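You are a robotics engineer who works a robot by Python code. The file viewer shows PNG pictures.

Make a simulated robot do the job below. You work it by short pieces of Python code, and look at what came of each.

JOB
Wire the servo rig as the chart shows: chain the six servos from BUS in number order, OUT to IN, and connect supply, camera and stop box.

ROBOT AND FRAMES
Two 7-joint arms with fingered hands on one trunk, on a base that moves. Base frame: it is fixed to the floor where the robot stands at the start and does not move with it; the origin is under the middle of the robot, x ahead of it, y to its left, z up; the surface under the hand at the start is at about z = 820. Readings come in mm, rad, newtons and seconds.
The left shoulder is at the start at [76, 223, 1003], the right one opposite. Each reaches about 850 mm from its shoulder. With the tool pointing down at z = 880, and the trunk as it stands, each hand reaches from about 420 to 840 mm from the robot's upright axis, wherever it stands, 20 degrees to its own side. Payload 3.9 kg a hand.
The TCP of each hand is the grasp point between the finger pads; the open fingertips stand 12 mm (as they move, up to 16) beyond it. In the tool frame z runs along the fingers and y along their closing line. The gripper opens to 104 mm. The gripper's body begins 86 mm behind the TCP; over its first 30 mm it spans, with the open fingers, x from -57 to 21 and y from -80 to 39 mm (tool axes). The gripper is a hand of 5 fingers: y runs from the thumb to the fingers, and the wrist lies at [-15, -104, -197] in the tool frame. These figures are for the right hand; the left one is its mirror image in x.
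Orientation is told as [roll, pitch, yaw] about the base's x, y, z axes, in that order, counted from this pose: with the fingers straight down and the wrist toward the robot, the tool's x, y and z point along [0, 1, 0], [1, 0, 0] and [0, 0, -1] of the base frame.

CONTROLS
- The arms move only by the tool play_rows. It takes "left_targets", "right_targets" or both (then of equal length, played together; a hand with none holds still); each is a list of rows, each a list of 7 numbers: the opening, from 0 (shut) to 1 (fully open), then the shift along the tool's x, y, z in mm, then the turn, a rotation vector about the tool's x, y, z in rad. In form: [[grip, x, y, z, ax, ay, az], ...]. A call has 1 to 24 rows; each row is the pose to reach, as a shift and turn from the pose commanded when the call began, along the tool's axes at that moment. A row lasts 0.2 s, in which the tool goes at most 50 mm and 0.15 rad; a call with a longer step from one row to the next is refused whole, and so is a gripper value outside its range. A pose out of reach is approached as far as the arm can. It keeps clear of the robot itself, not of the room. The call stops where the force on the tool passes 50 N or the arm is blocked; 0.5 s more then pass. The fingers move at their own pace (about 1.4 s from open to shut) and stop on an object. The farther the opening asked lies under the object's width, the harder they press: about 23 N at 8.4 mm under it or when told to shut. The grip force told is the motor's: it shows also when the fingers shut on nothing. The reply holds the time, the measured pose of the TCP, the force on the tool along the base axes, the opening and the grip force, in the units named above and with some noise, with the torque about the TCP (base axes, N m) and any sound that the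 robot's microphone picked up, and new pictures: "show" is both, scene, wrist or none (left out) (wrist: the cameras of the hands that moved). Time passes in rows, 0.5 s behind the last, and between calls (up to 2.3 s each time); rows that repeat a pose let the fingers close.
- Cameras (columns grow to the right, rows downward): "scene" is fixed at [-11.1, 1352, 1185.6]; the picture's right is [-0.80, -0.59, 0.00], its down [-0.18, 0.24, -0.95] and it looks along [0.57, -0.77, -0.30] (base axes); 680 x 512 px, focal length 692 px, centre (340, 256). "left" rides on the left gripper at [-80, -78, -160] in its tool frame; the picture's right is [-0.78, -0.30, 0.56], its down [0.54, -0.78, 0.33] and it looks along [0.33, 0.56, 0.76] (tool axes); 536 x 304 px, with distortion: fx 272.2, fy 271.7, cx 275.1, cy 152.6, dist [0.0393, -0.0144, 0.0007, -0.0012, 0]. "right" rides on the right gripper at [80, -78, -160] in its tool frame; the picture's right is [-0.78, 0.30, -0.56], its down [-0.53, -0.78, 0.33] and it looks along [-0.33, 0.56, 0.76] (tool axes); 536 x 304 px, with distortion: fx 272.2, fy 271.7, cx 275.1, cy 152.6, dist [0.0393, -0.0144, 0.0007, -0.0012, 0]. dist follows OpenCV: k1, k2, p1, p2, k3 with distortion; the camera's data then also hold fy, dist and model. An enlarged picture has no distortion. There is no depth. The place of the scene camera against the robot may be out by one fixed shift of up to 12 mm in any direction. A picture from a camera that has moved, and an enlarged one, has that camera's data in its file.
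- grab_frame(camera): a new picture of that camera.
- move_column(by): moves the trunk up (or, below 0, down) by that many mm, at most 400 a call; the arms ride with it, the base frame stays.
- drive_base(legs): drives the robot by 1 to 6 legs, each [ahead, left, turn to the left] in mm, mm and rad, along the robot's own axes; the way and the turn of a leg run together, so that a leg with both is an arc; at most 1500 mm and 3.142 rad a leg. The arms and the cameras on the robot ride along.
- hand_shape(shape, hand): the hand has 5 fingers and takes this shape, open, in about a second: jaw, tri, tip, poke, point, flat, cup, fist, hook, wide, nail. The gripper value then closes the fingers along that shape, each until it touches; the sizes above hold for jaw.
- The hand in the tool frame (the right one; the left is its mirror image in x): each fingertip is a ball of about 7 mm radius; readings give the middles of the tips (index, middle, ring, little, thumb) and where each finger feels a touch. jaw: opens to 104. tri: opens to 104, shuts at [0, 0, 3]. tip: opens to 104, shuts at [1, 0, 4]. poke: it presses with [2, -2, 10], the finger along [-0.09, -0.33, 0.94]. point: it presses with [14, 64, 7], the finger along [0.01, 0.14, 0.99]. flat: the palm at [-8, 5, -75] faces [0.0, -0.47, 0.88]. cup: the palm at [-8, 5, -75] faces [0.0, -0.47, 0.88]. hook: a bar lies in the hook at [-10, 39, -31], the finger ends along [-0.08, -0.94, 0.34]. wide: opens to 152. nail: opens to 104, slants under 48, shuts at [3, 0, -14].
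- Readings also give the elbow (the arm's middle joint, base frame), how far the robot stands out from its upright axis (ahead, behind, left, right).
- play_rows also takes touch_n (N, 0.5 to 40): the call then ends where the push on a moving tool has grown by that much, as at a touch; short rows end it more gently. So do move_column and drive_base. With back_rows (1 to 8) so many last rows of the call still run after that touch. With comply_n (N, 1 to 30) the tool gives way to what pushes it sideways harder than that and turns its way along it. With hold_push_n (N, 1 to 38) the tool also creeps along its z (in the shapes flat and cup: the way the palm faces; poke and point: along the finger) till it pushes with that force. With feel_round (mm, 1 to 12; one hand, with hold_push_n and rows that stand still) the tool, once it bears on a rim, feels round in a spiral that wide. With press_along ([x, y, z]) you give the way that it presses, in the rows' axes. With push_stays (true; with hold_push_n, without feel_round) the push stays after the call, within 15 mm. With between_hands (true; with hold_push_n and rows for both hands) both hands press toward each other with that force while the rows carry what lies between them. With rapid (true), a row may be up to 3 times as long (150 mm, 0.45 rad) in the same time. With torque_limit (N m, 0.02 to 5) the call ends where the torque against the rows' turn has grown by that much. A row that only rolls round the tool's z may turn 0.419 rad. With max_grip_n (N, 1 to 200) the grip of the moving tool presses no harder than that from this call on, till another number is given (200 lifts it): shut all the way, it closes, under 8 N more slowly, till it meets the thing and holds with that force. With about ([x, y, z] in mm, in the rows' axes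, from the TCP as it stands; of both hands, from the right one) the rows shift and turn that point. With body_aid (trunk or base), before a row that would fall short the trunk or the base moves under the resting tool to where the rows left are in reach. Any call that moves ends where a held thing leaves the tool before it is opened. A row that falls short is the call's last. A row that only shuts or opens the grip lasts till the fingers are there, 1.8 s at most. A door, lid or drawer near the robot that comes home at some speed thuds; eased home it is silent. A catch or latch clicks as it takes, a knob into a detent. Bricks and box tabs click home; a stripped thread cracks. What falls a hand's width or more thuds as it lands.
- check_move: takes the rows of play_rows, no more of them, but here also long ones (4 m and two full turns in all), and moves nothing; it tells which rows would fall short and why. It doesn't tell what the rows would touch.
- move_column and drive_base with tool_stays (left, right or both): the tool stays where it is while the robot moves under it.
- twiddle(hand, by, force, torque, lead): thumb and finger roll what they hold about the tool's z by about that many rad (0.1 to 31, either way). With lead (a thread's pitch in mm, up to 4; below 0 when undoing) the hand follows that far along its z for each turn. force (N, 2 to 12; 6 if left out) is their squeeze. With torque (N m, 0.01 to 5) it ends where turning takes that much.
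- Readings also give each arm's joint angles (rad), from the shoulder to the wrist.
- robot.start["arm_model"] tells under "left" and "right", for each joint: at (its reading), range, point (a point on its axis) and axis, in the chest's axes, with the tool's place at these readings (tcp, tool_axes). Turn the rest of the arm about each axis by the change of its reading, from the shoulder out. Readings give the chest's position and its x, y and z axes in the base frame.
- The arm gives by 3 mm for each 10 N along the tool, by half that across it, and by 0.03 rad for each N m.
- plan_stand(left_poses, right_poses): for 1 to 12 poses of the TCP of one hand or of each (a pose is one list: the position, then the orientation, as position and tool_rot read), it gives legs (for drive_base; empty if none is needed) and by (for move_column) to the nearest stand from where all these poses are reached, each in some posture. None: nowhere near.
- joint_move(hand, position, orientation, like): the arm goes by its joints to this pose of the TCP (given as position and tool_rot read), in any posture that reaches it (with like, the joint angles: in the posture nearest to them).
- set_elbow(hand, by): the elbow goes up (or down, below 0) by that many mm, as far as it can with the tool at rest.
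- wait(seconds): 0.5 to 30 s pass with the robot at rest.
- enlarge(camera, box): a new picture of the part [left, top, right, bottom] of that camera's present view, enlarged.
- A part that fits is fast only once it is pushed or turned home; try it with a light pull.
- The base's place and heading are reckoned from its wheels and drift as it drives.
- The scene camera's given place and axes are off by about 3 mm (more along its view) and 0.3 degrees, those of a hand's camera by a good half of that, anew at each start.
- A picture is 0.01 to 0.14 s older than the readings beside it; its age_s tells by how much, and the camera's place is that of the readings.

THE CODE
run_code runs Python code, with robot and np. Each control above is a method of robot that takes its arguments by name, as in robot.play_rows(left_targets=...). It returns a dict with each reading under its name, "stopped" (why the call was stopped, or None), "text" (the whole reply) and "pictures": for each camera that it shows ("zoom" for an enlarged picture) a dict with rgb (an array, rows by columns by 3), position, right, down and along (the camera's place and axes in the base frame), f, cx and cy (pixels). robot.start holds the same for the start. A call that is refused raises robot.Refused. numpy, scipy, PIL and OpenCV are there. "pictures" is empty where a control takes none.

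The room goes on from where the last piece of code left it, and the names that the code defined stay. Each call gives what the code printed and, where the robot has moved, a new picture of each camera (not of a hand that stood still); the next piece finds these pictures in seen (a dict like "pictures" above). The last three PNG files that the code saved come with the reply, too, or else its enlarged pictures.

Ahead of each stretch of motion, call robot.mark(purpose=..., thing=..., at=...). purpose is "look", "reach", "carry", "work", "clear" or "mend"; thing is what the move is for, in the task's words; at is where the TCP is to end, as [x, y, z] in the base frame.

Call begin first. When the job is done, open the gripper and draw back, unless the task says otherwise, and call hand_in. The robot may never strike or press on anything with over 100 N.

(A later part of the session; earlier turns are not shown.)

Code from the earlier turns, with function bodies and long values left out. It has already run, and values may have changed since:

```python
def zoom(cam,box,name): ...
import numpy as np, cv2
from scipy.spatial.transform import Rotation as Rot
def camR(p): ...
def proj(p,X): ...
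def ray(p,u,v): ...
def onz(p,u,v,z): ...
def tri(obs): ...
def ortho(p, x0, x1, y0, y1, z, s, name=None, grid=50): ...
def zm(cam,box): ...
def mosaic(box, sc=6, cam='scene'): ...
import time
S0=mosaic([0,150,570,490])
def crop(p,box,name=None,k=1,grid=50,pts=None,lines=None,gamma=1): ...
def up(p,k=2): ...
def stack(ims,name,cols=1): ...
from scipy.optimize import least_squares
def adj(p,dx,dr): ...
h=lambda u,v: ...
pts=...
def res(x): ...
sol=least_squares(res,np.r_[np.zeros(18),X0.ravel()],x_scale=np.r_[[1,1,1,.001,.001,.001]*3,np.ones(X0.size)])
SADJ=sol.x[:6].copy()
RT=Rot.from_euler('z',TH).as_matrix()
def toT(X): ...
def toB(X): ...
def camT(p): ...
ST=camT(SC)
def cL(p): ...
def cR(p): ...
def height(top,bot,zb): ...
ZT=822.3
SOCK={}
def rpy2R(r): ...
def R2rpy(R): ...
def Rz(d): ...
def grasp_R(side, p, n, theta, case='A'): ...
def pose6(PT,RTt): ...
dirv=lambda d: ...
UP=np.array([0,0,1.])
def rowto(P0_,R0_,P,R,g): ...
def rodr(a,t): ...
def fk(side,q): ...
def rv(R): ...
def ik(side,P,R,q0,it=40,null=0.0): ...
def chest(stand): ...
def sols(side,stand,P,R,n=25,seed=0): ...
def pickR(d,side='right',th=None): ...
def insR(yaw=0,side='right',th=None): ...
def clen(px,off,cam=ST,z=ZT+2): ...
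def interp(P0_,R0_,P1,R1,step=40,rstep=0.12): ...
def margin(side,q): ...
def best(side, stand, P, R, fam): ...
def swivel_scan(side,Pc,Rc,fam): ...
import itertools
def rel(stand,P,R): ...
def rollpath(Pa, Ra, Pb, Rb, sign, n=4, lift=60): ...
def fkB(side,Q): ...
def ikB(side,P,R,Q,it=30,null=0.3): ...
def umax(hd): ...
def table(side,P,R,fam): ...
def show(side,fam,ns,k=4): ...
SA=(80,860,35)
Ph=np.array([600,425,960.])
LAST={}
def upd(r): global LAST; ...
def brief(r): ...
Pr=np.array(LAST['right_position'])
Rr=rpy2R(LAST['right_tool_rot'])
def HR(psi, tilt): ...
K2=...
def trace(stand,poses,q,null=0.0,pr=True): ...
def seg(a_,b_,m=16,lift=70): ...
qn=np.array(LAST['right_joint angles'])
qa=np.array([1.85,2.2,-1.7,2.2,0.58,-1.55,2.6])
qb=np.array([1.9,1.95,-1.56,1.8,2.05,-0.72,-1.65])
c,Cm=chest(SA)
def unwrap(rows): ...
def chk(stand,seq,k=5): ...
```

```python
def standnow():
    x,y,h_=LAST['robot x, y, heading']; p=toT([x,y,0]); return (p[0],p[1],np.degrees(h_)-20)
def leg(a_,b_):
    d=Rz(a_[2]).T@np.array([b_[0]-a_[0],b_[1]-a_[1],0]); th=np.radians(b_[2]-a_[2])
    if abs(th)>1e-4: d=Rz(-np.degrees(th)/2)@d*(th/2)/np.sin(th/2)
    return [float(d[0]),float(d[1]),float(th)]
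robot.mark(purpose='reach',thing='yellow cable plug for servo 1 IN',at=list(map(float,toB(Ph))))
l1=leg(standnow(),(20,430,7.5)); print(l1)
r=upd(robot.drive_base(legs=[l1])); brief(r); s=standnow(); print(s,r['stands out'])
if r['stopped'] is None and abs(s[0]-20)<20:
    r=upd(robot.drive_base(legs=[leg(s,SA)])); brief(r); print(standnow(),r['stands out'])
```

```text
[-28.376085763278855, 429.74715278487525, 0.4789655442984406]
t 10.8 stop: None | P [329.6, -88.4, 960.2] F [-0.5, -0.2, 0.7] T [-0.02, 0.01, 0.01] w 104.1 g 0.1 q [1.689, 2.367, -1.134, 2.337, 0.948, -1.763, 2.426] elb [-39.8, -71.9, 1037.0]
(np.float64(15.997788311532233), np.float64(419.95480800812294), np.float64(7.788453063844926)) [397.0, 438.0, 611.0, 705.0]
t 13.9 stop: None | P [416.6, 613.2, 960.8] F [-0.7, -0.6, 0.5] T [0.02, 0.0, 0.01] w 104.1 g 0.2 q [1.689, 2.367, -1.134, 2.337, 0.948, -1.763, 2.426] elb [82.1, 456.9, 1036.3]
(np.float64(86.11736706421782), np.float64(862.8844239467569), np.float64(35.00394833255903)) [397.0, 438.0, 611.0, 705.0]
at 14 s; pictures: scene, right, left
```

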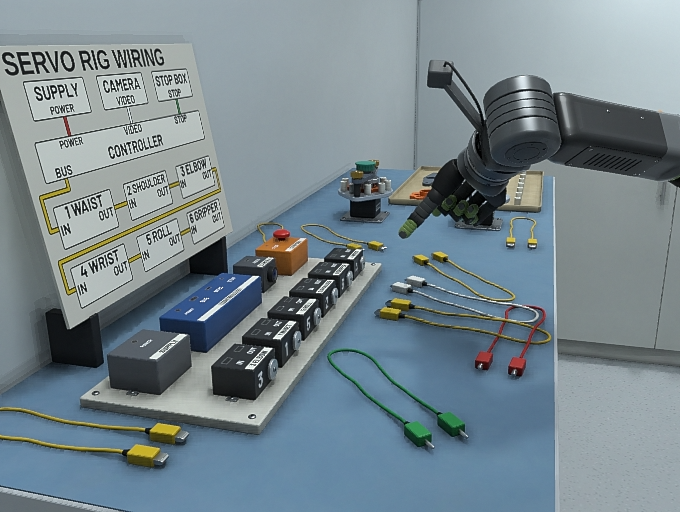

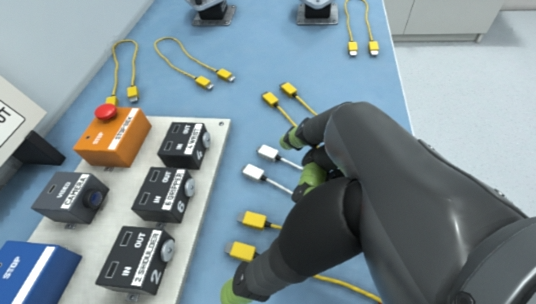

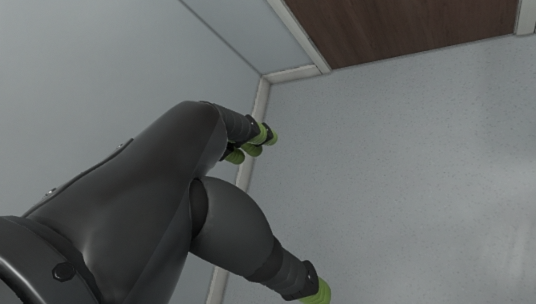

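```python
def opatch(p,C,hu,hv,s=5):
    H=int(round(2*hu*s)); W=int(round(2*hv*s)); xx=C[0]+hu-(np.arange(H)+.5)/s; yy=C[1]+hv-(np.arange(W)+.5)/s
    uv=proj(p,np.stack([np.repeat(xx,W),np.tile(yy,H),np.full(H*W,C[2])],1)).reshape(H,W,2).astype(np.float32)-0.5
    hh,ww=p['rgb'].shape[:2]; inside=(uv[...,0]>0)&(uv[...,0]<ww-1)&(uv[...,1]>0)&(uv[...,1]<hh-1)
    if 'gray' not in p: p['gray']=p['rgb'].astype(np.float32).mean(2)
    return cv2.remap(p['gray'],uv[...,0],uv[...,1],cv2.INTER_LINEAR),inside
PAT={}
for n,S in SOCK.items():
    PAT['s'+n]=(S.copy(),6,9.5); PAT['t'+n]=(S+[-15,0,0],6,11)
for n in '315264':
    PAT['l'+n]=(SOCK[n+'IN']+[-28.5,-15,0],5,24)
REF={n:cv2.GaussianBlur(opatch(ST,*v)[0],(0,0),1.2) for n,v in PAT.items()}
def match(p,m=6,thr=0.7,only=None):
    out=[]
    for n,(C,hu,hv) in PAT.items():
        if only and n not in only: continue
        if (C-p['position'])@p['along']<60: continue
        uv=proj(p,C)[0]; hh,ww=p['rgb'].shape[:2]
        if not(5<uv[0]<ww-5 and 5<uv[1]<hh-5): continue
        im,ins=opatch(p,C,hu+m,hv+m); k=int(m*5)
        if ins[k:-k,k:-k].mean()<0.98: continue
        cc=cv2.matchTemplate(cv2.GaussianBlur(im,(0,0),1.2),REF[n],cv2.TM_CCOEFF_NORMED); i,j=np.unravel_index(cc.argmax(),cc.shape)
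        if cc[i,j]<thr or i in(0,cc.shape[0]-1) or j in(0,cc.shape[1]-1): continue
        di=.5*(cc[i-1,j]-cc[i+1,j])/(cc[i-1,j]-2*cc[i,j]+cc[i+1,j]); dj=.5*(cc[i,j-1]-cc[i,j+1])/(cc[i,j-1]-2*cc[i,j]+cc[i,j+1])
        d=np.array([m-(i+di)/5,m-(j+dj)/5,0]); out.append((n,C,p,proj(p,C+d)[0],d,cc[i,j]))
    return out
# reported frame -> world (table) frame
DR=dict(R=RT.T.copy(),t=np.zeros(3))
def toW(X): return DR['R']@np.array(X,float)+DR['t']
def fromW(X): return DR['R'].T@(np.array(X,float)-DR['t'])
def camW(p):
    q={k:v for k,v in p.items() if k!='gray'}; q['position']=toW(p['position'])
    for k in ['right','down','along']: q[k]=DR['R']@np.array(p[k])
    return q
def fitcam(M,sp=5,sr=0.01):
    def f(x):
        r_=[]
        for n,C,p,uv,d,cc in M:
            q=adj(p,x[:3],x[3:]); r_+=list((proj(q,C)[0]-uv)/p['f']*np.linalg.norm(C-q['position'])/0.15)
        return np.r_[r_,x[:3]/sp,x[3:]/sr]
    s=least_squares(f,np.zeros(6),x_scale=[1,1,1,.003,.003,.003],loss='soft_l1'); return s.x,np.sqrt(np.mean(s.fun[:-6]**2))*0.15
raw=[zm('right',b_) for b_ in ([60,90,240,190],[20,150,200,250],[0,204,180,304])]
Z=[camW(p) for p in raw]; M=sum([match(p,m=14) for p in Z],[])
for n,C,p,uv,d,cc in M: print(n,d[:2],round(float(cc),2))
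x,rms=fitcam(M,20,0.03); print(x*[1,1,1,1000,1000,1000],rms)
ortho(Z[1],700,900,250,520,867.3,4,'a.png',grid=20)
```

```text
s6OUT [ 5.86 11.24] 0.9
t6OUT [ 5.88 11.03] 0.98
s4IN [ 6.37 10.81] 0.88
t4IN [ 6.36 10.71] 0.97
s4OUT [ 6.66 10.56] 0.84
t4OUT [ 6.63 10.45] 0.97
sSBX [ 6.71 12.54] 0.98
tSBX [ 6.61 12.51] 0.97
l4 [ 6.49 10.49] 0.95
s2OUT [ 5.16 11.59] 0.94
t2OUT [ 5.16 11.41] 0.98
s6IN [ 5.58 11.48] 0.92
t6IN [ 5.6  11.26] 0.99
s6OUT [ 5.86 11.32] 0.9
t6OUT [ 5.86 11.1 ] 0.98
sCAM [ 5.86 13.32] 0.91
tCAM [ 5.79 13.28] 0.97
l6 [ 5.75 11.11] 0.95
s2IN [ 4.86 11.72] 0.94
t2IN [ 4.83 11.56] 0.99
s2OUT [ 5.14 11.64] 0.94
t2OUT [ 5.14 11.48] 0.99
tSTP [ 4.83 13.86] 0.98
l2 [ 5.02 11.44] 0.95
[ -4.01  -9.01  -3.87  -3.89  -5.98 -13.08] 0.18308215468674371
at 14 s; pictures: a.png
```

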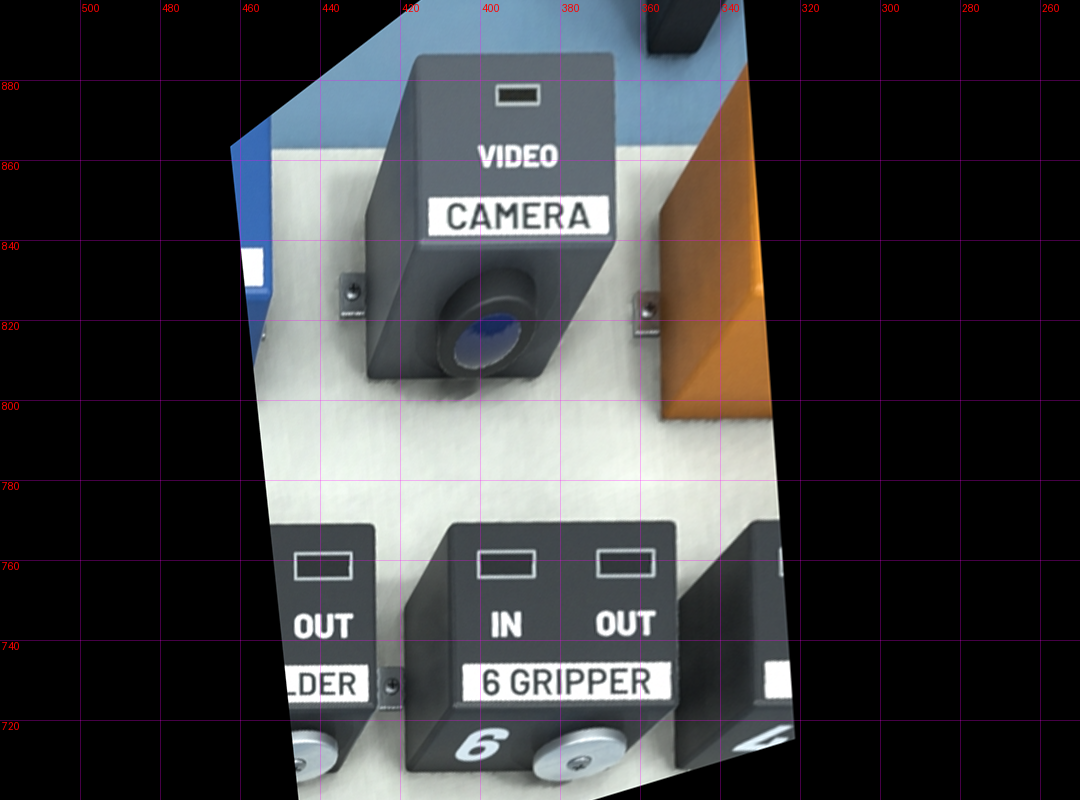

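```python
def light(p): return {k:v for k,v in p.items() if k not in('rgb','gray')}
def mount(p,m):
    M_=camR(p); q=dict(p); q['position']=np.array(p['position'],float)+M_.T@m[:3]
    q['right'],q['down'],q['along']=Rot.from_rotvec(m[3:]).as_matrix()@M_; return q
PIV=np.array([753.,480,0])
def place(p,d):
    # reported base frame -> world, with drift d=(du,dv,dyaw) about the rig's middle
    Rm=Rot.from_euler('z',d[2]).as_matrix(); q=dict(p); q['position']=Rm@(toT(p['position'])-PIV)+PIV+[d[0],d[1],0]
    for k in ['right','down','along']: q[k]=Rm@toT(p[k])
    return q
SCpx={n:proj(ST,v[0])[0] for n,v in PAT.items()}
OBS=[]   # (stand, shot id, raw camera, patch, uv)
def addobs(stand,shot,raws,Zs,M):
    for n,C,p,uv,d,cc in M:
        i=[k for k,z in enumerate(Zs) if z is p][0]; OBS.append((stand,shot,light(raws[i]),n,uv))
addobs(1,0,raw,Z,M)
S0l=light(S0)
def bundle(pr=True):
    ns=max(o[0] for o in OBS); shots=sorted({o[1] for o in OBS}); nm=list(pts)
    def unpack(x):
        i=0; o={}
        for k,n in [('s',6),('l',6),('r',6),('d',3*ns),('z',2),('sh',6*len(shots)),('X',3*len(nm))]: o[k]=x[i:i+n]; i+=n
        return o
    def f(x):
        o=unpack(x); sc=camT(adj(S0l,o['s'][:3],o['s'][3:])); r_=[]
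        Xp={n:onz(sc,*SCpx[n],o['z'][int(PAT[n][0][2]>870)]) for n in {ob[3] for ob in OBS}|{'s3IN','s4OUT','s4IN','s2IN','sSBX','sSUP'}}
        cache={}
        for s_,sh,p,n,uv in OBS:
            k=(sh,p['f'],p['cx'],p['cy'])
            if k not in cache:
                e=o['sh'].reshape(-1,6)[shots.index(sh)]; cache[k]=place(mount(p,o['r']+e),o['d'].reshape(-1,3)[s_-1] if s_ else np.zeros(3))
            q=cache[k]; r_+=list((proj(q,Xp[n])[0]-uv)/p['f']*np.linalg.norm(Xp[n]-q['position'])/0.15)
        X=o['X'].reshape(-1,3); g=dict(zip(nm,X))
        for n in nm:
            for c_,p,uv in pts[n]:
                p=light(p); q=sc if c_=='s' else camT(mount(p,o[c_])); r_+=list((proj(q,g[n])[0]-uv)/p['f']*np.linalg.norm(g[n]-q['position'])/0.3)
        for a_,b_ in [('h4','h2'),('h4','h6'),('y6top','y6btop'),('st1','st2'),('w1','w2'),('y2a','y2b'),('y2a','y6boot')]: r_.append((g[a_][2]-g[b_][2])/0.2)
        for n in ('4IN','4OUT','2IN'): r_.append((g[n][2]-o['z'][0])/0.1)
        r_.append((g['STOPB'][2]-o['z'][1])/0.1)
        r_+=list(o['s']/([8]*3+[.004]*3))+list(o['l']/([1.5]*3+[.003]*3))+list(o['r']/([1.5]*3+[.003]*3))+list((o['sh'].reshape(-1,6)/([.3]*3+[.001]*3)).ravel())
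        f.Xp=Xp; return np.array(r_)
    x0=np.r_[SADJ,np.zeros(12+3*ns),867.3,872.4,np.zeros(6*len(shots)),toT(sol.x[18:].reshape(-1,3)).ravel()]
    xs=np.r_[[1,1,1,.003,.003,.003]*3,[1,1,.003]*ns,1,1,[1,1,1,.003,.003,.003]*len(shots),np.ones(3*len(nm))]
    s=least_squares(f,x0,x_scale=xs,loss='soft_l1',max_nfev=15); f(s.x); o=unpack(s.x); k=np.array([1,1,1,1e3,1e3,1e3])
    if pr:
        print('cost',s.cost,'n',len(s.fun)); print('scene',o['s']*k,'left',o['l']*k,'right',o['r']*k); print('drift',o['d'].reshape(-1,3)*[1,1,1e3],'z',o['z'],'shots',o['sh'].reshape(-1,6)*k)
        for n in ['s3IN','s4OUT','sSUP','sSBX']: print(n,f.Xp[n])
        print({n:round(float(X[2]),1) for n,X in zip(nm,o['X'].reshape(-1,3))})
    return o
t0=time.time(); BO=bundle(); print(time.time()-t0)
```

```text
cost 235.83949909545703 n 153
scene [ 5.79 -0.62 -2.45  2.71 -0.79  1.76] left [-0.24  0.29  0.11  1.37  1.3  -0.17] right [ 1.07 -0.8   0.73 -2.5  -4.19 -0.9 ]
drift [[-1.06 -1.45 -1.46]] z [868.56 873.49] shots [[ 1.17 -0.92  0.78 -2.98 -4.72 -1.06]]
s3IN [751.78 687.52 868.56]
s4OUT [752.4  283.2  868.56]
sSUP [862.75 682.09 873.49]
sSBX [862.76 309.31 873.49]
{'screwFR': 834.0, '4IN': 867.5, '4OUT': 867.5, 'STOPB': 872.9, 'h4': 850.2, 'y6boot': 828.5, 'y6top': 832.4, 'y6btop': 832.4, 'st1': 825.7, 'st2': 825.7, 'w1': 827.7, 'w2': 827.7, 'y2a': 828.3, 'y2b': 828.3, 'h2': 850.2, 'h6': 850.2, '2IN': 867.5}
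5.998619556427002
at 14 s; pictures: none, as the robot has not moved
```

```python
import inspect
_ls=least_squares
def least_squares(f,x0,**k):
    if k.get('loss')=='soft_l1':
        k0=dict(k); k0.pop('loss'); x0=_ls(f,x0,**k0).x
    return _ls(f,x0,**k)
t0=time.time(); BO=bundle(); print(time.time()-t0)
```

```text
cost 9.893858783445044 n 153
scene [ 6.02 -0.57 -5.15  2.59 -4.3  -0.63] left [-0.29 -0.09  0.36  2.79 -0.32 -1.26] right [ 0.38  0.59 -0.37  1.56 -1.33  3.42]
drift [[ -4.2  -12.13  -9.78]] z [866.64 872.28] shots [[ 0.    0.01  0.01  0.21 -0.11  0.07]]
s3IN [752.5  684.62 866.64]
s4OUT [752.65 277.41 866.64]
sSUP [863.34 679.56 872.28]
sSBX [863.09 304.54 872.28]
{'screwFR': 833.6, '4IN': 866.6, '4OUT': 866.6, 'STOPB': 872.3, 'h4': 849.6, 'y6boot': 827.7, 'y6top': 832.2, 'y6btop': 832.3, 'st1': 825.9, 'st2': 825.9, 'w1': 827.1, 'w2': 827.1, 'y2a': 827.6, 'y2b': 827.6, 'h2': 849.5, 'h6': 849.6, '2IN': 866.6}
9.357606887817383
at 14 s; pictures: none, as the robot has not moved
```

```python
from scipy.spatial import ConvexHull
from scipy.ndimage import map_coordinates, gaussian_filter1d
STAND=1
def scW(p): return camT(adj({k:v for k,v in p.items() if k!='gray'},BO['s'][:3],BO['s'][3:]))
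def drift(): return BO['d'].reshape(-1,3)[STAND-1] if STAND<=len(BO['d'])//3 else DGUESS
def hcW(p,d=None): return place(mount({k:v for k,v in p.items() if k!='gray'},BO['r']),drift() if d is None else d)
def Rd(): return Rot.from_euler('z',drift()[2]).as_matrix()
def toW(X): d=drift(); return Rd()@(toT(X)-PIV)+PIV+[d[0],d[1],0]
def fromW(X): d=drift(); return toB(Rd().T@(np.array(X,float)-PIV-[d[0],d[1],0])+PIV)
def RtoW(R): return Rd()@RT.T@R
def RfromW(R): return RT@Rd().T@R
def tcp(r=None):
    r=r or LAST; return toW(r['right_position']),RtoW(rpy2R(r['right_tool_rot']))
def setsock():
    global SW
    SW=scW(S0)
    for n in SOCK:
        z=BO['z'][int(PAT['s'+n][0][2]>870)]; SOCK[n]=onz(SW,*SCpx['s'+n],z)
    for n in PAT:
        C,hu,hv=PAT[n]; PAT[n]=(onz(SW,*SCpx[n],BO['z'][int(C[2]>870)]),hu,hv)
setsock()
# plug frame: x toward the tip, z the top face; origin in the middle of the body
DIM={'y':[26,16,12,1.6,9,12,4.5],'w':[26,16,12,1.6,7,8.4,2.6],'r':[26,16,14,1.6,10,5.5,5.5],'g':[26,16,12,1.6,14,3.5,3.5]}
_sph=np.array([v for v in itertools.product([-1,-.41,0,.41,1],repeat=3) if max(map(abs,v))==1]); _sph/=np.linalg.norm(_sph,axis=1)[:,None]
def bodypts(D):
    L,W,T,r_=D[:4]; return np.vstack([np.array(s)*[L/2-r_,W/2-r_,T/2-r_]+_sph[(_sph*s>=0).all(1)]*r_ for s in itertools.product([-1,1],repeat=3)])
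def tonguepts(D):
    L=D[0]/2; return np.array([[x,sy*(D[5]/2-c),sz*(D[6]/2-c)] for x,c in[(L,0),(L+D[4]-2,0),(L+D[4],.8)] for sy in(-1,1) for sz in(-1,1)])
def bootpts(D): return np.array([[-D[0]/2-x,r_*np.cos(a_),r_*np.sin(a_)] for x,r_ in[(0,3.7),(8,2.6),(20,2.2)] for a_ in np.arange(12)*np.pi/6])
def chroma(p,kind):
    k='c'+kind
    if k not in p:
        I=cv2.GaussianBlur(p['rgb'].astype(np.float32),(0,0),0.8); s=I.sum(2)+30; R_,G_,B_=I[...,0],I[...,1],I[...,2]
        p[k]={'y':lambda:np.clip((R_-B_)/s,-0.05,0.3)/0.3,'r':lambda:np.clip((R_-G_)/s,0,0.3)/0.3,'g':lambda:np.clip((G_-np.maximum(R_*1.15,B_))/s,0,0.16)/0.16,'w':lambda:np.clip(I.min(2)/np.maximum(I.max(2),1)-0.7,0,0.2)/0.2*np.clip((s-180)/120,0,1)}[kind]()
    return p[k]
def hull(p,X):
    uv=proj(p,X); return uv[ConvexHull(uv).vertices]
def edgepts(p,kind,D,C,R,w):
    ch=chroma(p,kind); H=hull(p,bodypts(D)@R.T+C); mm=p['f']/np.linalg.norm(C-p['position']); out=[]
    occ=[hull(p,f_(D)@R.T+C).astype(np.float32) for f_ in (tonguepts,bootpts)]
    for a_,b_ in zip(H,np.roll(H,-1,0)):
        L=np.linalg.norm(b_-a_)
        if L<3*mm: continue
        t=(b_-a_)/L; nrm=np.array([t[1],-t[0]])
        for s in np.arange(0.5*mm,L-0.3*mm,0.7*mm):
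            q=a_+t*s
            if any(cv2.pointPolygonTest(o,(float(q[0]),float(q[1])),True)>-0.8*mm for o in occ): continue
            k=np.arange(-w*mm,w*mm,0.25); uv=q+k[:,None]*nrm
            if uv.min()<1 or uv[:,0].max()>ch.shape[1]-2 or uv[:,1].max()>ch.shape[0]-2: continue
            v=map_coordinates(ch,[uv[:,1]-.5,uv[:,0]-.5],order=1); gr=-gaussian_filter1d(v,4,order=1,mode='nearest'); i=gr.argmax()
            n_=int(0.5*mm/0.25)+6
            if i<3 or i>len(k)-4: continue
            vi,vo=v[max(0,i-n_)],v[min(len(k)-1,i+n_)]
            if vi<0.6 or vi-vo<0.45: continue
            out.append((uv[i],nrm,mm))
    return out
def edgeres(p,E,X):
    if not E: return np.zeros(0)
    uv=proj(p,X); N=np.array([e[1] for e in E]); Q=np.array([e[0] for e in E])
    return ((uv@N.T).max(0)-(Q*N).sum(1))/E[0][2]
def fitplug(pics,kind,C,R,prior,ws=(4,2.5,1.5,1.0),D=None):
    # prior: sigmas of shift (plug axes, mm) and turn (rad)
    D=D or DIM[kind]; B=bodypts(D); x=np.zeros(6); prior=np.array(prior,float)
    pose=lambda x:(C+R@x[:3],R@Rot.from_rotvec(x[3:]).as_matrix())
    for w in ws:
        Es=[edgepts(p,kind,D,*pose(x),w) for p in pics]
        def f(x):
            c_,r_=pose(x); return np.concatenate([edgeres(p,E,B@r_.T+c_)/(0.12*w) for p,E in zip(pics,Es)]+[x/prior])
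        x=_ls(f,x,x_scale=prior,loss='cauchy').x
    e=f(x)[:-6]*0.12*w
    return (*pose(x),dict(n=[len(E) for E in Es],med=round(float(np.median(np.abs(e))),2) if len(e) else None,E=Es))
def flat(u,v,d,kind='y'): return np.array([u,v,ZT+DIM[kind][2]/2]),Rz(d)
def overlay(p,kind,C,R,E=None,half=32,size=520,extra=None,gamma=0.8):
    D=DIM[kind]; mm=p['f']/np.linalg.norm(C-p['position']); c_=proj(p,C)[0]; hw=int(half*mm)
    Ls=[]
    for f_ in (bodypts,tonguepts):
        H=hull(p,f_(D)@R.T+C); Ls.append(np.vstack([H,H[:1]]))
    if extra: Ls+=[proj(p,L) for L in extra]
    l,t=int(c_[0])-hw,int(c_[1])-hw
    return crop(p,[l,t,l+2*hw,t+2*hw],k=size/(2*hw),grid=0,lines=Ls,gamma=gamma)
def zoomat(cam,X,half):
    base=robot.grab_frame(camera=cam)['pictures'][cam]; q=scW(base) if cam=='scene' else hcW(base)
    c_=proj(q,X)[0]; hv=max(half*q['f']/np.linalg.norm(X-q['position']),43 if cam=='scene' else 26); hh,ww=base['rgb'].shape[:2]; hu=hv*ww/hh
    l=np.clip(c_[0]-hu,0,max(0,ww-2*hu)); t=np.clip(c_[1]-hv,0,max(0,hh-2*hv))
    raw=zm(cam,[l,t,min(ww,l+2*hu),min(hh,t+2*hv)]); q=scW(raw) if cam=='scene' else hcW(raw); q['raw']=light(raw); return q
ZT=821.7
ims=[]; PLG={}
for n,(u,v,d) in {'Y2a':(638,420,-10),'Y2b':(631,383,-10)}.items():
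    C,R=flat(u,v,d); pics=[zoomat('right',C,30),zoomat('scene',C,30)]
    C,R,inf=fitplug(pics,'y',C,R,[5,5,1,.002,.002,.2]); print(n,C,np.degrees(np.arctan2(R[1,0],R[0,0])),inf['n'],inf['med']); PLG[n]=(C,R,pics)
    ims+=[overlay(p,'y',C,R) for p in pics]
stack(ims,'a.png',cols=2)
```

```text
Traceback (most recent call last):
  File "code31", line 91, in <module>
    C,R,inf=fitplug(pics,'y',C,R,[5,5,1,.002,.002,.2]); print(n,C,np.degrees(np.arctan2(R[1,0],R[0,0])),inf['n'],inf['med']); PLG[n]=(C,R,pics)
            ~~~~~~~^^^^^^^^^^^^^^^^^^^^^^^^^^^^^^^^^^^
  File "code31", line 67, in fitplug
    Es=[edgepts(p,kind,D,*pose(x),w) for p in pics]
        ~~~~~~~^^^^^^^^^^^^^^^^^^^^^
  File "code31", line 50, in edgepts
    if uv.min()<1 or uv[:,0].max()>ch.shape[1]-2 or uv[:,1].max()>ch.shape[0]-2: continue
                                   ^^^^^^^^
AttributeError: 'float' object has no attribute 'shape'
at 14 s; pictures: 135_zoom.png, 137_zoom.png
```

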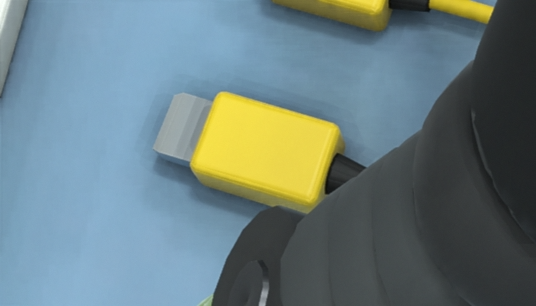

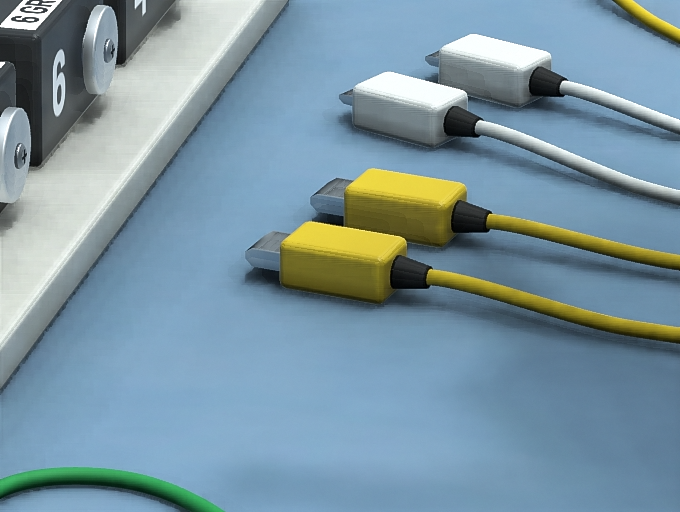

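```python
def chroma(p,kind):
    k='chr_'+kind
    if k not in p:
        I=cv2.GaussianBlur(p['rgb'].astype(np.float32),(0,0),0.8); s=I.sum(2)+30; R_,G_,B_=I[...,0],I[...,1],I[...,2]
        p[k]={'y':lambda:np.clip((R_-B_)/s,-0.1,0.35)/0.35,'r':lambda:np.clip((R_-G_)/s,0,0.3)/0.3,'g':lambda:np.clip((G_-np.maximum(R_*1.15,B_))/s,0,0.16)/0.16,'w':lambda:np.clip(I.min(2)/np.maximum(I.max(2),1)-0.7,0,0.2)/0.2*np.clip((s-180)/120,0,1)}[kind]()
    return p[k]
ims=[]; PLG={}; allE=[]
for n,(u,v,d) in {'Y2a':(638,420,-10),'Y2b':(631,383,-10),'Y3a':(640,175,-47),'Y4b':(730,108,148),'Y1a':(778,771,180),'Y1b':(778,809,180)}.items():
    C,R=flat(u,v,d); pics=([zoomat('right',C,30)] if n[:2]!='Y1' else [])+[zoomat('scene',C,30)]
    C,R,inf=fitplug(pics,'y',C,R,[5,5,1 if len(pics)>1 else .1,.002,.002,.2]); print(n,C,np.degrees(np.arctan2(R[1,0],R[0,0])),inf['n'],inf['med']); PLG[n]=(C,R,pics); allE.append((C,R,pics,inf['E']))
    ims+=[overlay(p,'y',C,R,size=400) for p in pics]
stack(ims,'a.png',cols=4)
def f(x):
    B=bodypts(x[:4]); r_=[]
    for i,(C,R,pics,Es) in enumerate(allE):
        e=x[4+4*i:8+4*i]
        for p,E in zip(pics,Es): r_.append(edgeres(p,E,B@(Rz(e[3])@R).T+C+e[:3])/0.1)
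        r_.append(e/[3,3,1,3])
    return np.concatenate(r_)
s=_ls(f,np.r_[26,16,12,1.6,np.zeros(4*len(allE))],loss='cauchy'); print(s.x[:4],s.x[4:].reshape(-1,4),np.median(np.abs(s.fun))*0.1)
```

```text
Y2a [638.49 419.95 827.65] -9.996119587918976 [36, 50] 0.03
Y2b [632.03 382.78 827.43] -9.983984871423182 [37, 47] 0.1
Y3a [640.84 171.09 826.79] -47.00026209442805 [41, 32] 0.08
Y4b [732.24 111.41 827.42] 148.20658589950537 [41, 38] 0.05
Y1a [777.66 769.7  827.7 ] 179.96941838270902 [70] 0.37
Y1b [777.5  807.51 827.7 ] 179.96251874287347 [80] 0.39
[25.29 15.39 11.36  1.4 ] [[-0.15  0.19 -0.06  2.68]
 [-0.28 -0.44 -0.33  0.12]
 [-0.46  0.41  0.23  1.08]
 [ 1.24 -2.1  -0.81 -0.02]
 [ 0.15 -0.17 -0.15 -0.43]
 [ 0.04 -0.12 -0.03 -0.07]] 0.035435251284826726
at 14 s; pictures: a.png
```

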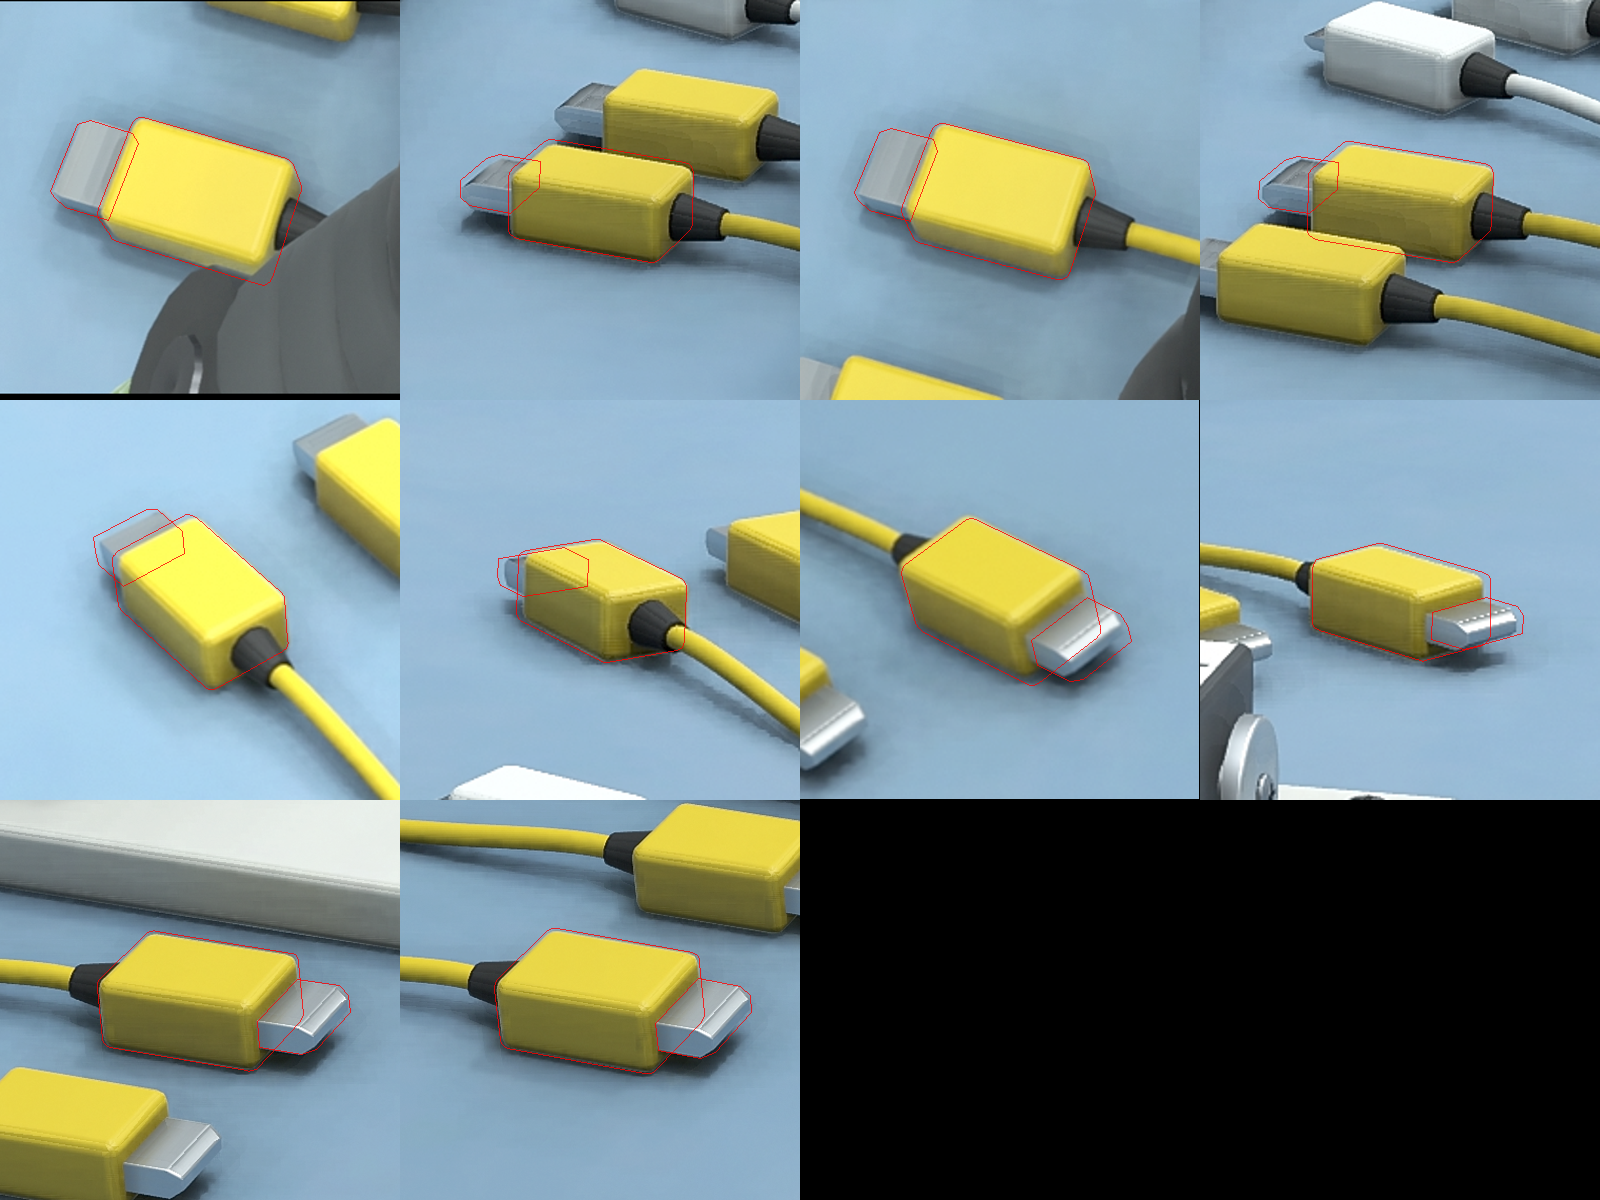

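```python
DIM['y']=[25.2,15.3,11.3,1.4,9,12,4.5]; ZT=821.8
def fitplug(pics,kind,C,R,prior,ws=(4,2.5,1.5,1.0),D=None):
    D=D or DIM[kind]; B=bodypts(D); x=np.zeros(6); prior=np.array(prior,float); sc=np.array([1,1,1,.05,.05,.05])
    pose=lambda x:(C+R@x[:3],R@Rot.from_rotvec(x[3:]).as_matrix())
    for w in ws:
        Es=[edgepts(p,kind,D,*pose(x),w) for p in pics]
        def f(x):
            c_,r_=pose(x); return np.concatenate([edgeres(p,E,B@r_.T+c_) for p,E in zip(pics,Es)])
        for it in range(8):
            e=f(x)
            if len(e)==0: break
            J=np.stack([(f(x+np.eye(6)[i]*sc[i]*.05)-f(x-np.eye(6)[i]*sc[i]*.05))/(sc[i]*.1) for i in range(6)],1)
            s_=max(0.1*w*(3 if it<3 else 1),0.1); wt=1/(1+(e/s_)**2)/0.3**2
            x=x-np.linalg.solve(J.T@(J*wt[:,None])+np.diag(1/prior**2),J.T@(wt*e)+x/prior**2)
    e=f(x)
    return (*pose(x),dict(n=[len(E) for E in Es],med=round(float(np.median(np.abs(e))),2) if len(e) else None,E=Es))
head=lambda R:np.degrees(np.arctan2(R[1,0],R[0,0]))
for n,(C,R,pics) in PLG.items():
    C,R,inf=fitplug(pics,'y',C,R,[5,5,1 if len(pics)>1 else .1,.002,.002,.2]); print(n,C,round(head(R),1),inf['n'],inf['med']); PLG[n]=(C,R,pics)
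# commanded pose bookkeeping and row player
CMD=None
def setcmd(r=None):
    global CMD
    r=r or LAST; CMD=(np.array(r['right_position'],float),rpy2R(r['right_tool_rot']))
setcmd(); GRIP=1.0
def mkrows(poses,grips):
    return unwrap([rowto(CMD[0],CMD[1],fromW(P),RfromW(R),g) for (P,R),g in zip(poses,grips)])
def cmdW(): return toW(CMD[0]),RtoW(CMD[1])
def play(poses,grip=None,quiet=False,**kw):
    global CMD,GRIP
    grips=[GRIP]*len(poses) if grip is None else (list(grip) if np.ndim(grip) else [grip]*len(poses))
    r=upd(robot.play_rows(right_targets=mkrows(poses,grips),**kw)); GRIP=grips[-1]
    if r['stopped'] is None and not any(k in kw for k in('hold_push_n','comply_n')): CMD=(fromW(poses[-1][0]),RfromW(poses[-1][1]))
    else: setcmd()
    if not quiet: say(r)
    return r
def say(r):
    P,R=tcp(r); Pc,Rc=cmdW()
    print('t',r['t'],'stop:',r['stopped'],'| W',P,'err',P-Pc,np.degrees(rv(R@Rc.T)),'F',Rd()@toT(r['right_force']),'w',r['right_gripper_width'],'g',r['right_grip_force'],'q',r['right_joint angles'],'elb',toW(r['right_elbow']).round())
    known=('t','stopped','text','pictures','trunk travel left (down, up)','robot x, y, heading','stands out','chest position','chest axes','right_position','right_force','right_ft_torque','right_gripper_width','right_grip_force','right_joint angles','right_elbow','right_tool_rot','right_shape','right_fingertips')
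    for k,v in r.items():
        if k not in known and not k.startswith('left_'): print('   ',k,':',v)
def mark(purpose,thing,P): robot.mark(purpose=purpose,thing=thing,at=[float(v) for v in fromW(P)])
def line(P1,R1,step=35,rstep=0.12,ease=True,n=None):
    P0_,R0_=cmdW(); w=rv(R0_.T@R1); d=np.array(P1)-P0_; k=1.35 if ease else 1
    n=n or int(max(1,np.ceil(k*np.linalg.norm(d)/step),np.ceil(k*np.linalg.norm(w)/rstep))); t=np.arange(1,n+1)/n
    if ease: t=0.4*t+0.6*(1-np.cos(np.pi*t))/2
    return [(P0_+d*s,R0_@Rot.from_rotvec(w*s).as_matrix()) for s in t]
PINCH=np.array([0.3,0,3.0]); BACK=6.0; HGT=8.5
def pickpose(C,R,theta=40,back=None):
    Rt=HR(head(R),theta); c_=C-R[:,0]*(BACK if back is None else back); c_=np.array([c_[0],c_[1],ZT+HGT]); return c_-Rt@PINCH,Rt
Pp,Rp=pickpose(*PLG['Y2a'][:2]); print(Pp)
mark('reach','yellow cable plug for servo 1 IN',Pp)
ps=line(Pp+UP*22,Rp,n=8); r=play(ps,grip=0.25); print(r['right_fingertips'])
pa=zoomat('right',Pp+UP*10,40); pb=zoomat('scene',Pp+UP*20,50)
```

```text
Y2a [638.13 420.06 827.49] -9.7 [35, 50] 0.12
Y2b [631.7  382.34 827.12] -11.8 [34, 53] 0.08
Y3a [639.97 171.63 827.02] -49.8 [41, 37] 0.07
Y4b [733.66 109.24 826.61] 147.3 [71, 64] 0.03
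Y1a [777.69 769.71 827.7 ] -177.2 [76] 0.09
Y1b [777.52 807.43 827.7 ] -178.0 [79] 0.04
[630.09 421.44 832.41]
t 15.9 stop: None | W [631.02 419.56 853.2 ] err [ 0.93 -1.88 -1.21] [-0.11  0.03  0.17] F [-0.11  0.57  0.  ] w 25.0 g 0.0 q [1.67, 2.292, -1.552, 2.302, 0.67, -1.553, 2.656] elb [ 256.  390. 1030.]
    right joints allow a turn about the tool's z of : [0.698, -1.745]
[[-0.2, 19.2, 4.3], [-9.1, -3.7, -46.9], [-24.7, -7.1, -54.7], [-37.0, -8.1, -61.0], [-0.2, -20.4, 3.3]]
at 16 s; pictures: scene, right, 160_zoom.png, 162_zoom.png
```

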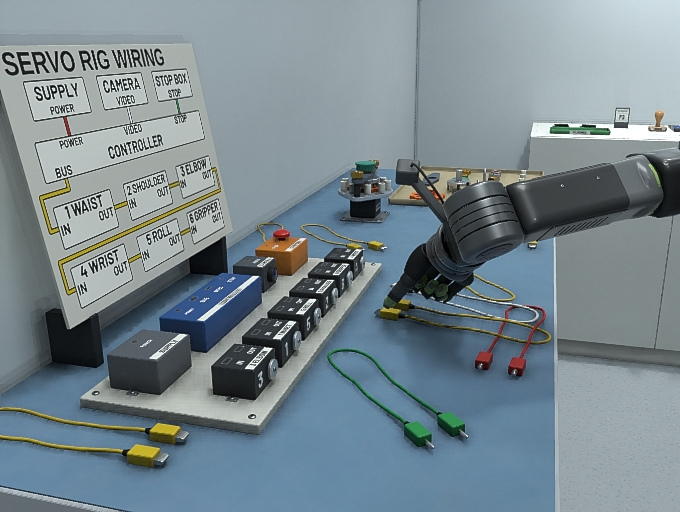

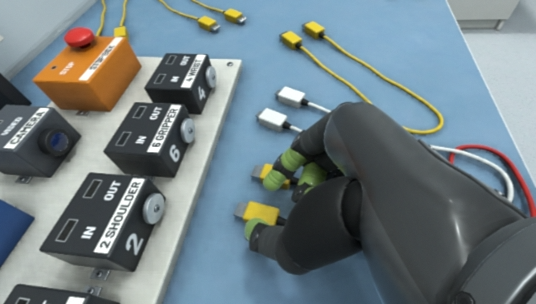

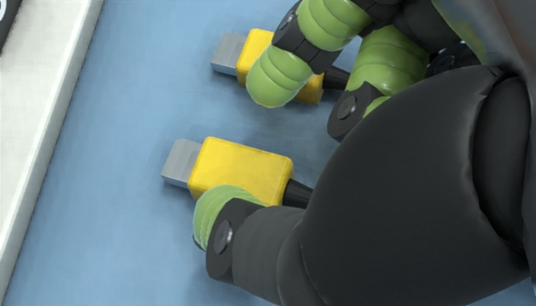

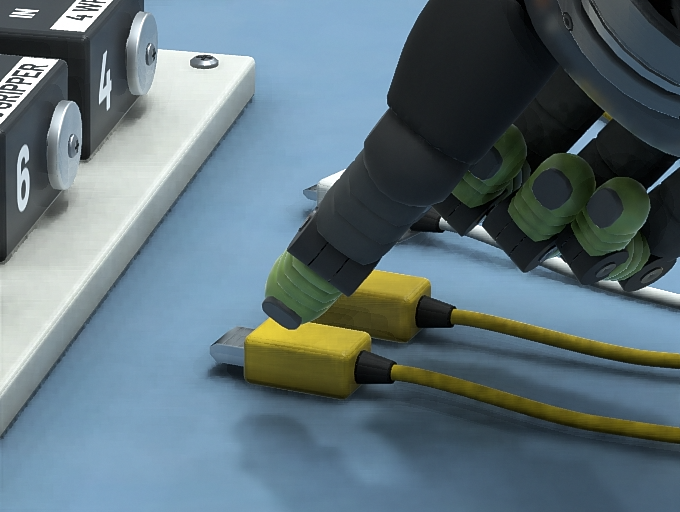

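```python
SHOT=0
def rigshot(boxes,m=4,add=True,thr=0.8):
    global SHOT
    raws=[zm('right',b_) for b_ in boxes]; Zs=[hcW(p) for p in raws]; M=sum([match(p,m=m,thr=thr) for p in Zs],[])
    print(len(M),'matches; mean offset',np.mean([m_[4] for m_ in M],0) if M else None)
    if add and M: SHOT+=1; addobs(STAND,SHOT,raws,Zs,M)
    return M
M=rigshot([[30,150,210,260],[80,40,240,170],[0,30,170,160]])
BO=bundle(); setsock()
def tipsW(r=None):
    P,R=tcp(r); return np.array((r or LAST)['right_fingertips'])@R.T+P
def circ(p,X,r_):
    M_=camR(p); d=X-p['position']; d/=np.linalg.norm(d); a_=np.cross(d,M_[1]); a_/=np.linalg.norm(a_); b_=np.cross(d,a_)
    return X+r_*(np.outer(np.cos(np.linspace(0,2*np.pi,30)),a_)+np.outer(np.sin(np.linspace(0,2*np.pi,30)),b_))
pics=[zoomat('right',Pp+UP*10,35),zoomat('scene',Pp+UP*10,35)]
C,R,inf=fitplug(pics,'y',*PLG['Y2a'][:2],[5,5,1,.002,.002,.2]); print(C,head(R),inf['n'],inf['med']); PLG['Y2a']=(C,R,pics)
T=tipsW(); print(T)
stack([overlay(p,'y',C,R,half=45,size=750,extra=[circ(p,T[0],7),circ(p,T[4],7.8)],gamma=0.6) for p in pics],'a.png',cols=2)
```

```text
30 matches; mean offset [0.52 2.08 0.  ]
cost 18.965385011165438 n 219
scene [ 5.31 -1.34 -5.07  2.56 -3.81 -0.08] left [-0.07  0.06  0.19  3.16 -0.69 -1.02] right [ 0.42  0.26 -0.36  2.38 -0.97  5.94]
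drift [[ -5.03 -13.59 -10.63]] z [866.52 872.15] shots [[-0.28  0.66 -0.44  1.07  0.47 -0.41]
 [ 0.29 -0.59  0.45 -0.58 -0.6   0.75]]
s3IN [751.73 684.4  866.52]
s4OUT [752.06 277.41 866.52]
sSUP [862.53 679.46 872.15]
sSBX [862.42 304.68 872.15]
{'screwFR': 833.5, '4IN': 866.5, '4OUT': 866.5, 'STOPB': 872.2, 'h4': 849.5, 'y6boot': 827.6, 'y6top': 832.2, 'y6btop': 832.3, 'st1': 825.8, 'st2': 825.8, 'w1': 827.1, 'w2': 827.1, 'y2a': 827.6, 'y2b': 827.6, 'h2': 849.4, 'h6': 849.5, '2IN': 866.5}
[637.88 419.92 827.15] -6.566022048186992 [35, 46] 0.19
[[629.51 398.83 849.82]
 [594.18 428.11 883.28]
 [578.02 434.29 879.22]
 [564.91 437.52 876.14]
 [635.49 437.98 850.5 ]]
at 16 s; pictures: a.png
```

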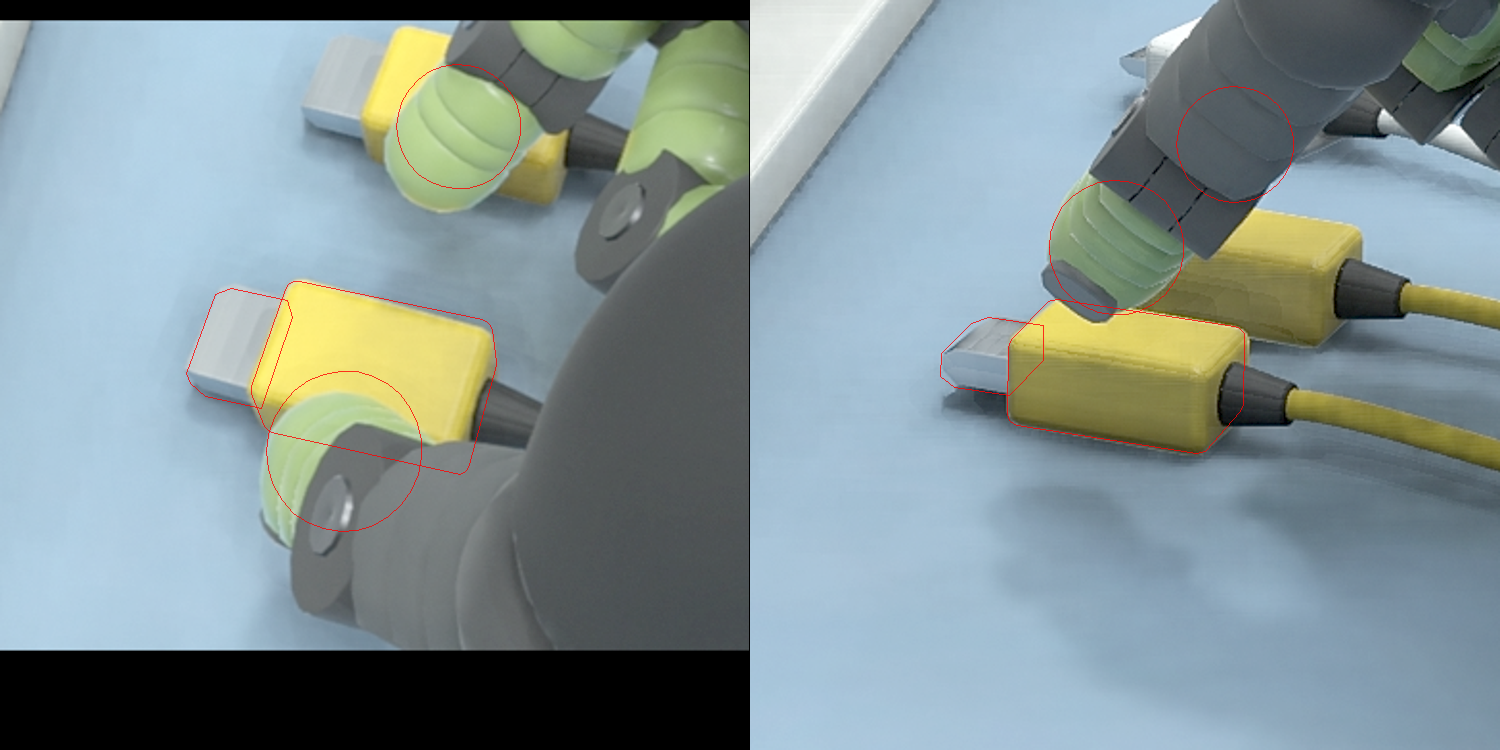

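```python
Pc,Rc=cmdW(); print(Pc)
ps=[(Pc+np.array([-0.5,1.3,0])*min(1,d/8)-UP*d,Rc) for d in (4,8,12,15,17,18,19,20,21,22,23,24)]
r=play(ps,touch_n=2.5); print(r['right_fingertips'],tipsW()[[0,4]])
pa=zoomat('right',Pp,30); pb=zoomat('scene',Pp+UP*5,40)
```

```text
[629.22 420.08 854.41]
t 19.0 stop: stopped in row 12 (right hand): the force on the tool changed by as much as was asked; the commanded pose now lies on the row's line, as far along as the tool got | W [628.84 421.26 833.4 ] err [0. 0. 0.] [0. 0. 0.] F [0.14 0.37 0.8 ] w 25.0 g 0.0 q [1.665, 2.279, -1.63, 2.302, 0.618, -1.524, 2.714] elb [ 259.  389. 1030.]
    right_touch : [None, None, None, None, [-4.8, -21.5, 11.8]]
    right joints allow a turn about the tool's z of : [0.698, -1.92]
    stopped in row 12 (right hand) : the force on the tool changed by as much as was asked; the commanded pose now lies on the row's line, as far along as the tool got
[[-0.2, 19.2, 4.3], [-9.1, -3.7, -46.9], [-24.7, -7.1, -54.7], [-37.0, -8.1, -61.0], [0.8, -21.8, 3.4]] [[628.24 401.89 830.02]
 [635.2  442.29 831.27]]
at 19 s; pictures: scene, right, 173_zoom.png, 175_zoom.png
```

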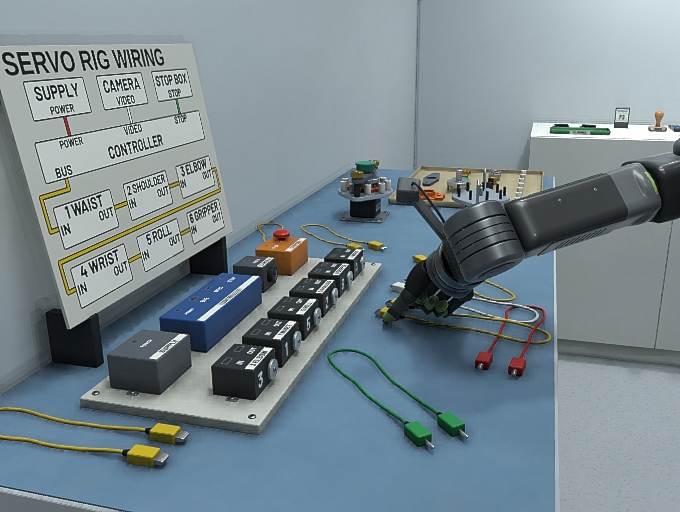

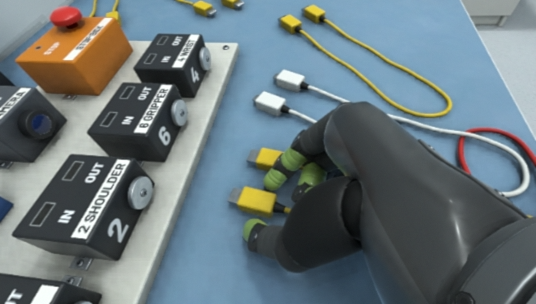

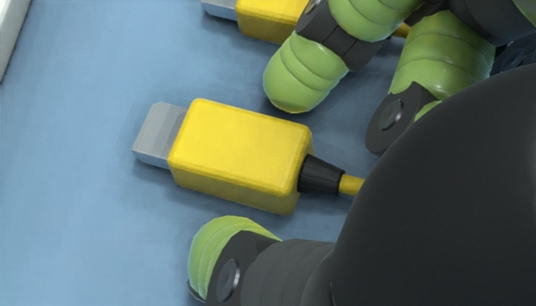

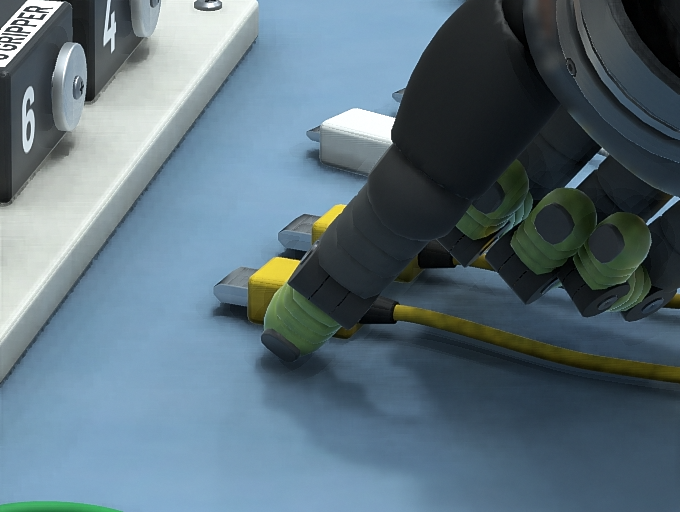

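```python
Pc,Rc=cmdW()
r=play([(Pc+[-0.2,-1.0,0],Rc)]*3,grip=0.0); print(r['right_fingertips'])
pa=zoomat('right',Pp,30); pb=zoomat('scene',Pp+UP*5,40)
C,R,inf=fitplug([pa,pb],'y',*PLG['Y2a'][:2],[3,3,1,.1,.1,.2]); print(C,Rot.from_matrix(R).as_euler('xyz',degrees=True),inf['n'],inf['med'])
stack([overlay(p,'y',C,R,half=35,size=650,gamma=0.6) for p in (pa,pb)],'a.png',cols=2)
```

```text
t 20.9 stop: None | W [629.22 418.87 832.7 ] err [ 0.58 -1.39 -0.7 ] [0. 0. 0.] F [0.14 0.37 1.8 ] w 13.5 g 10.5 q [1.665, 2.279, -1.632, 2.299, 0.616, -1.522, 2.712] elb [ 259.  389. 1030.]
    right_mean force : [0.21, 0.07, 0.98]
    right_touch : [[0.8, 9.8, 4.6], None, None, None, [0.3, -7.3, 2.7]]
    right joints allow a turn about the tool's z of : [0.698, -1.92]
[[1.3, 13.3, 4.5], [-9.7, -4.3, -57.2], [-23.7, -7.0, -64.5], [-35.7, -6.9, -69.8], [0.8, -12.2, 1.4]]
[637.55 419.66 827.69] [-0.24  0.1  -6.74] [27, 24] 0.03
at 21 s; pictures: scene, right, a.png
```

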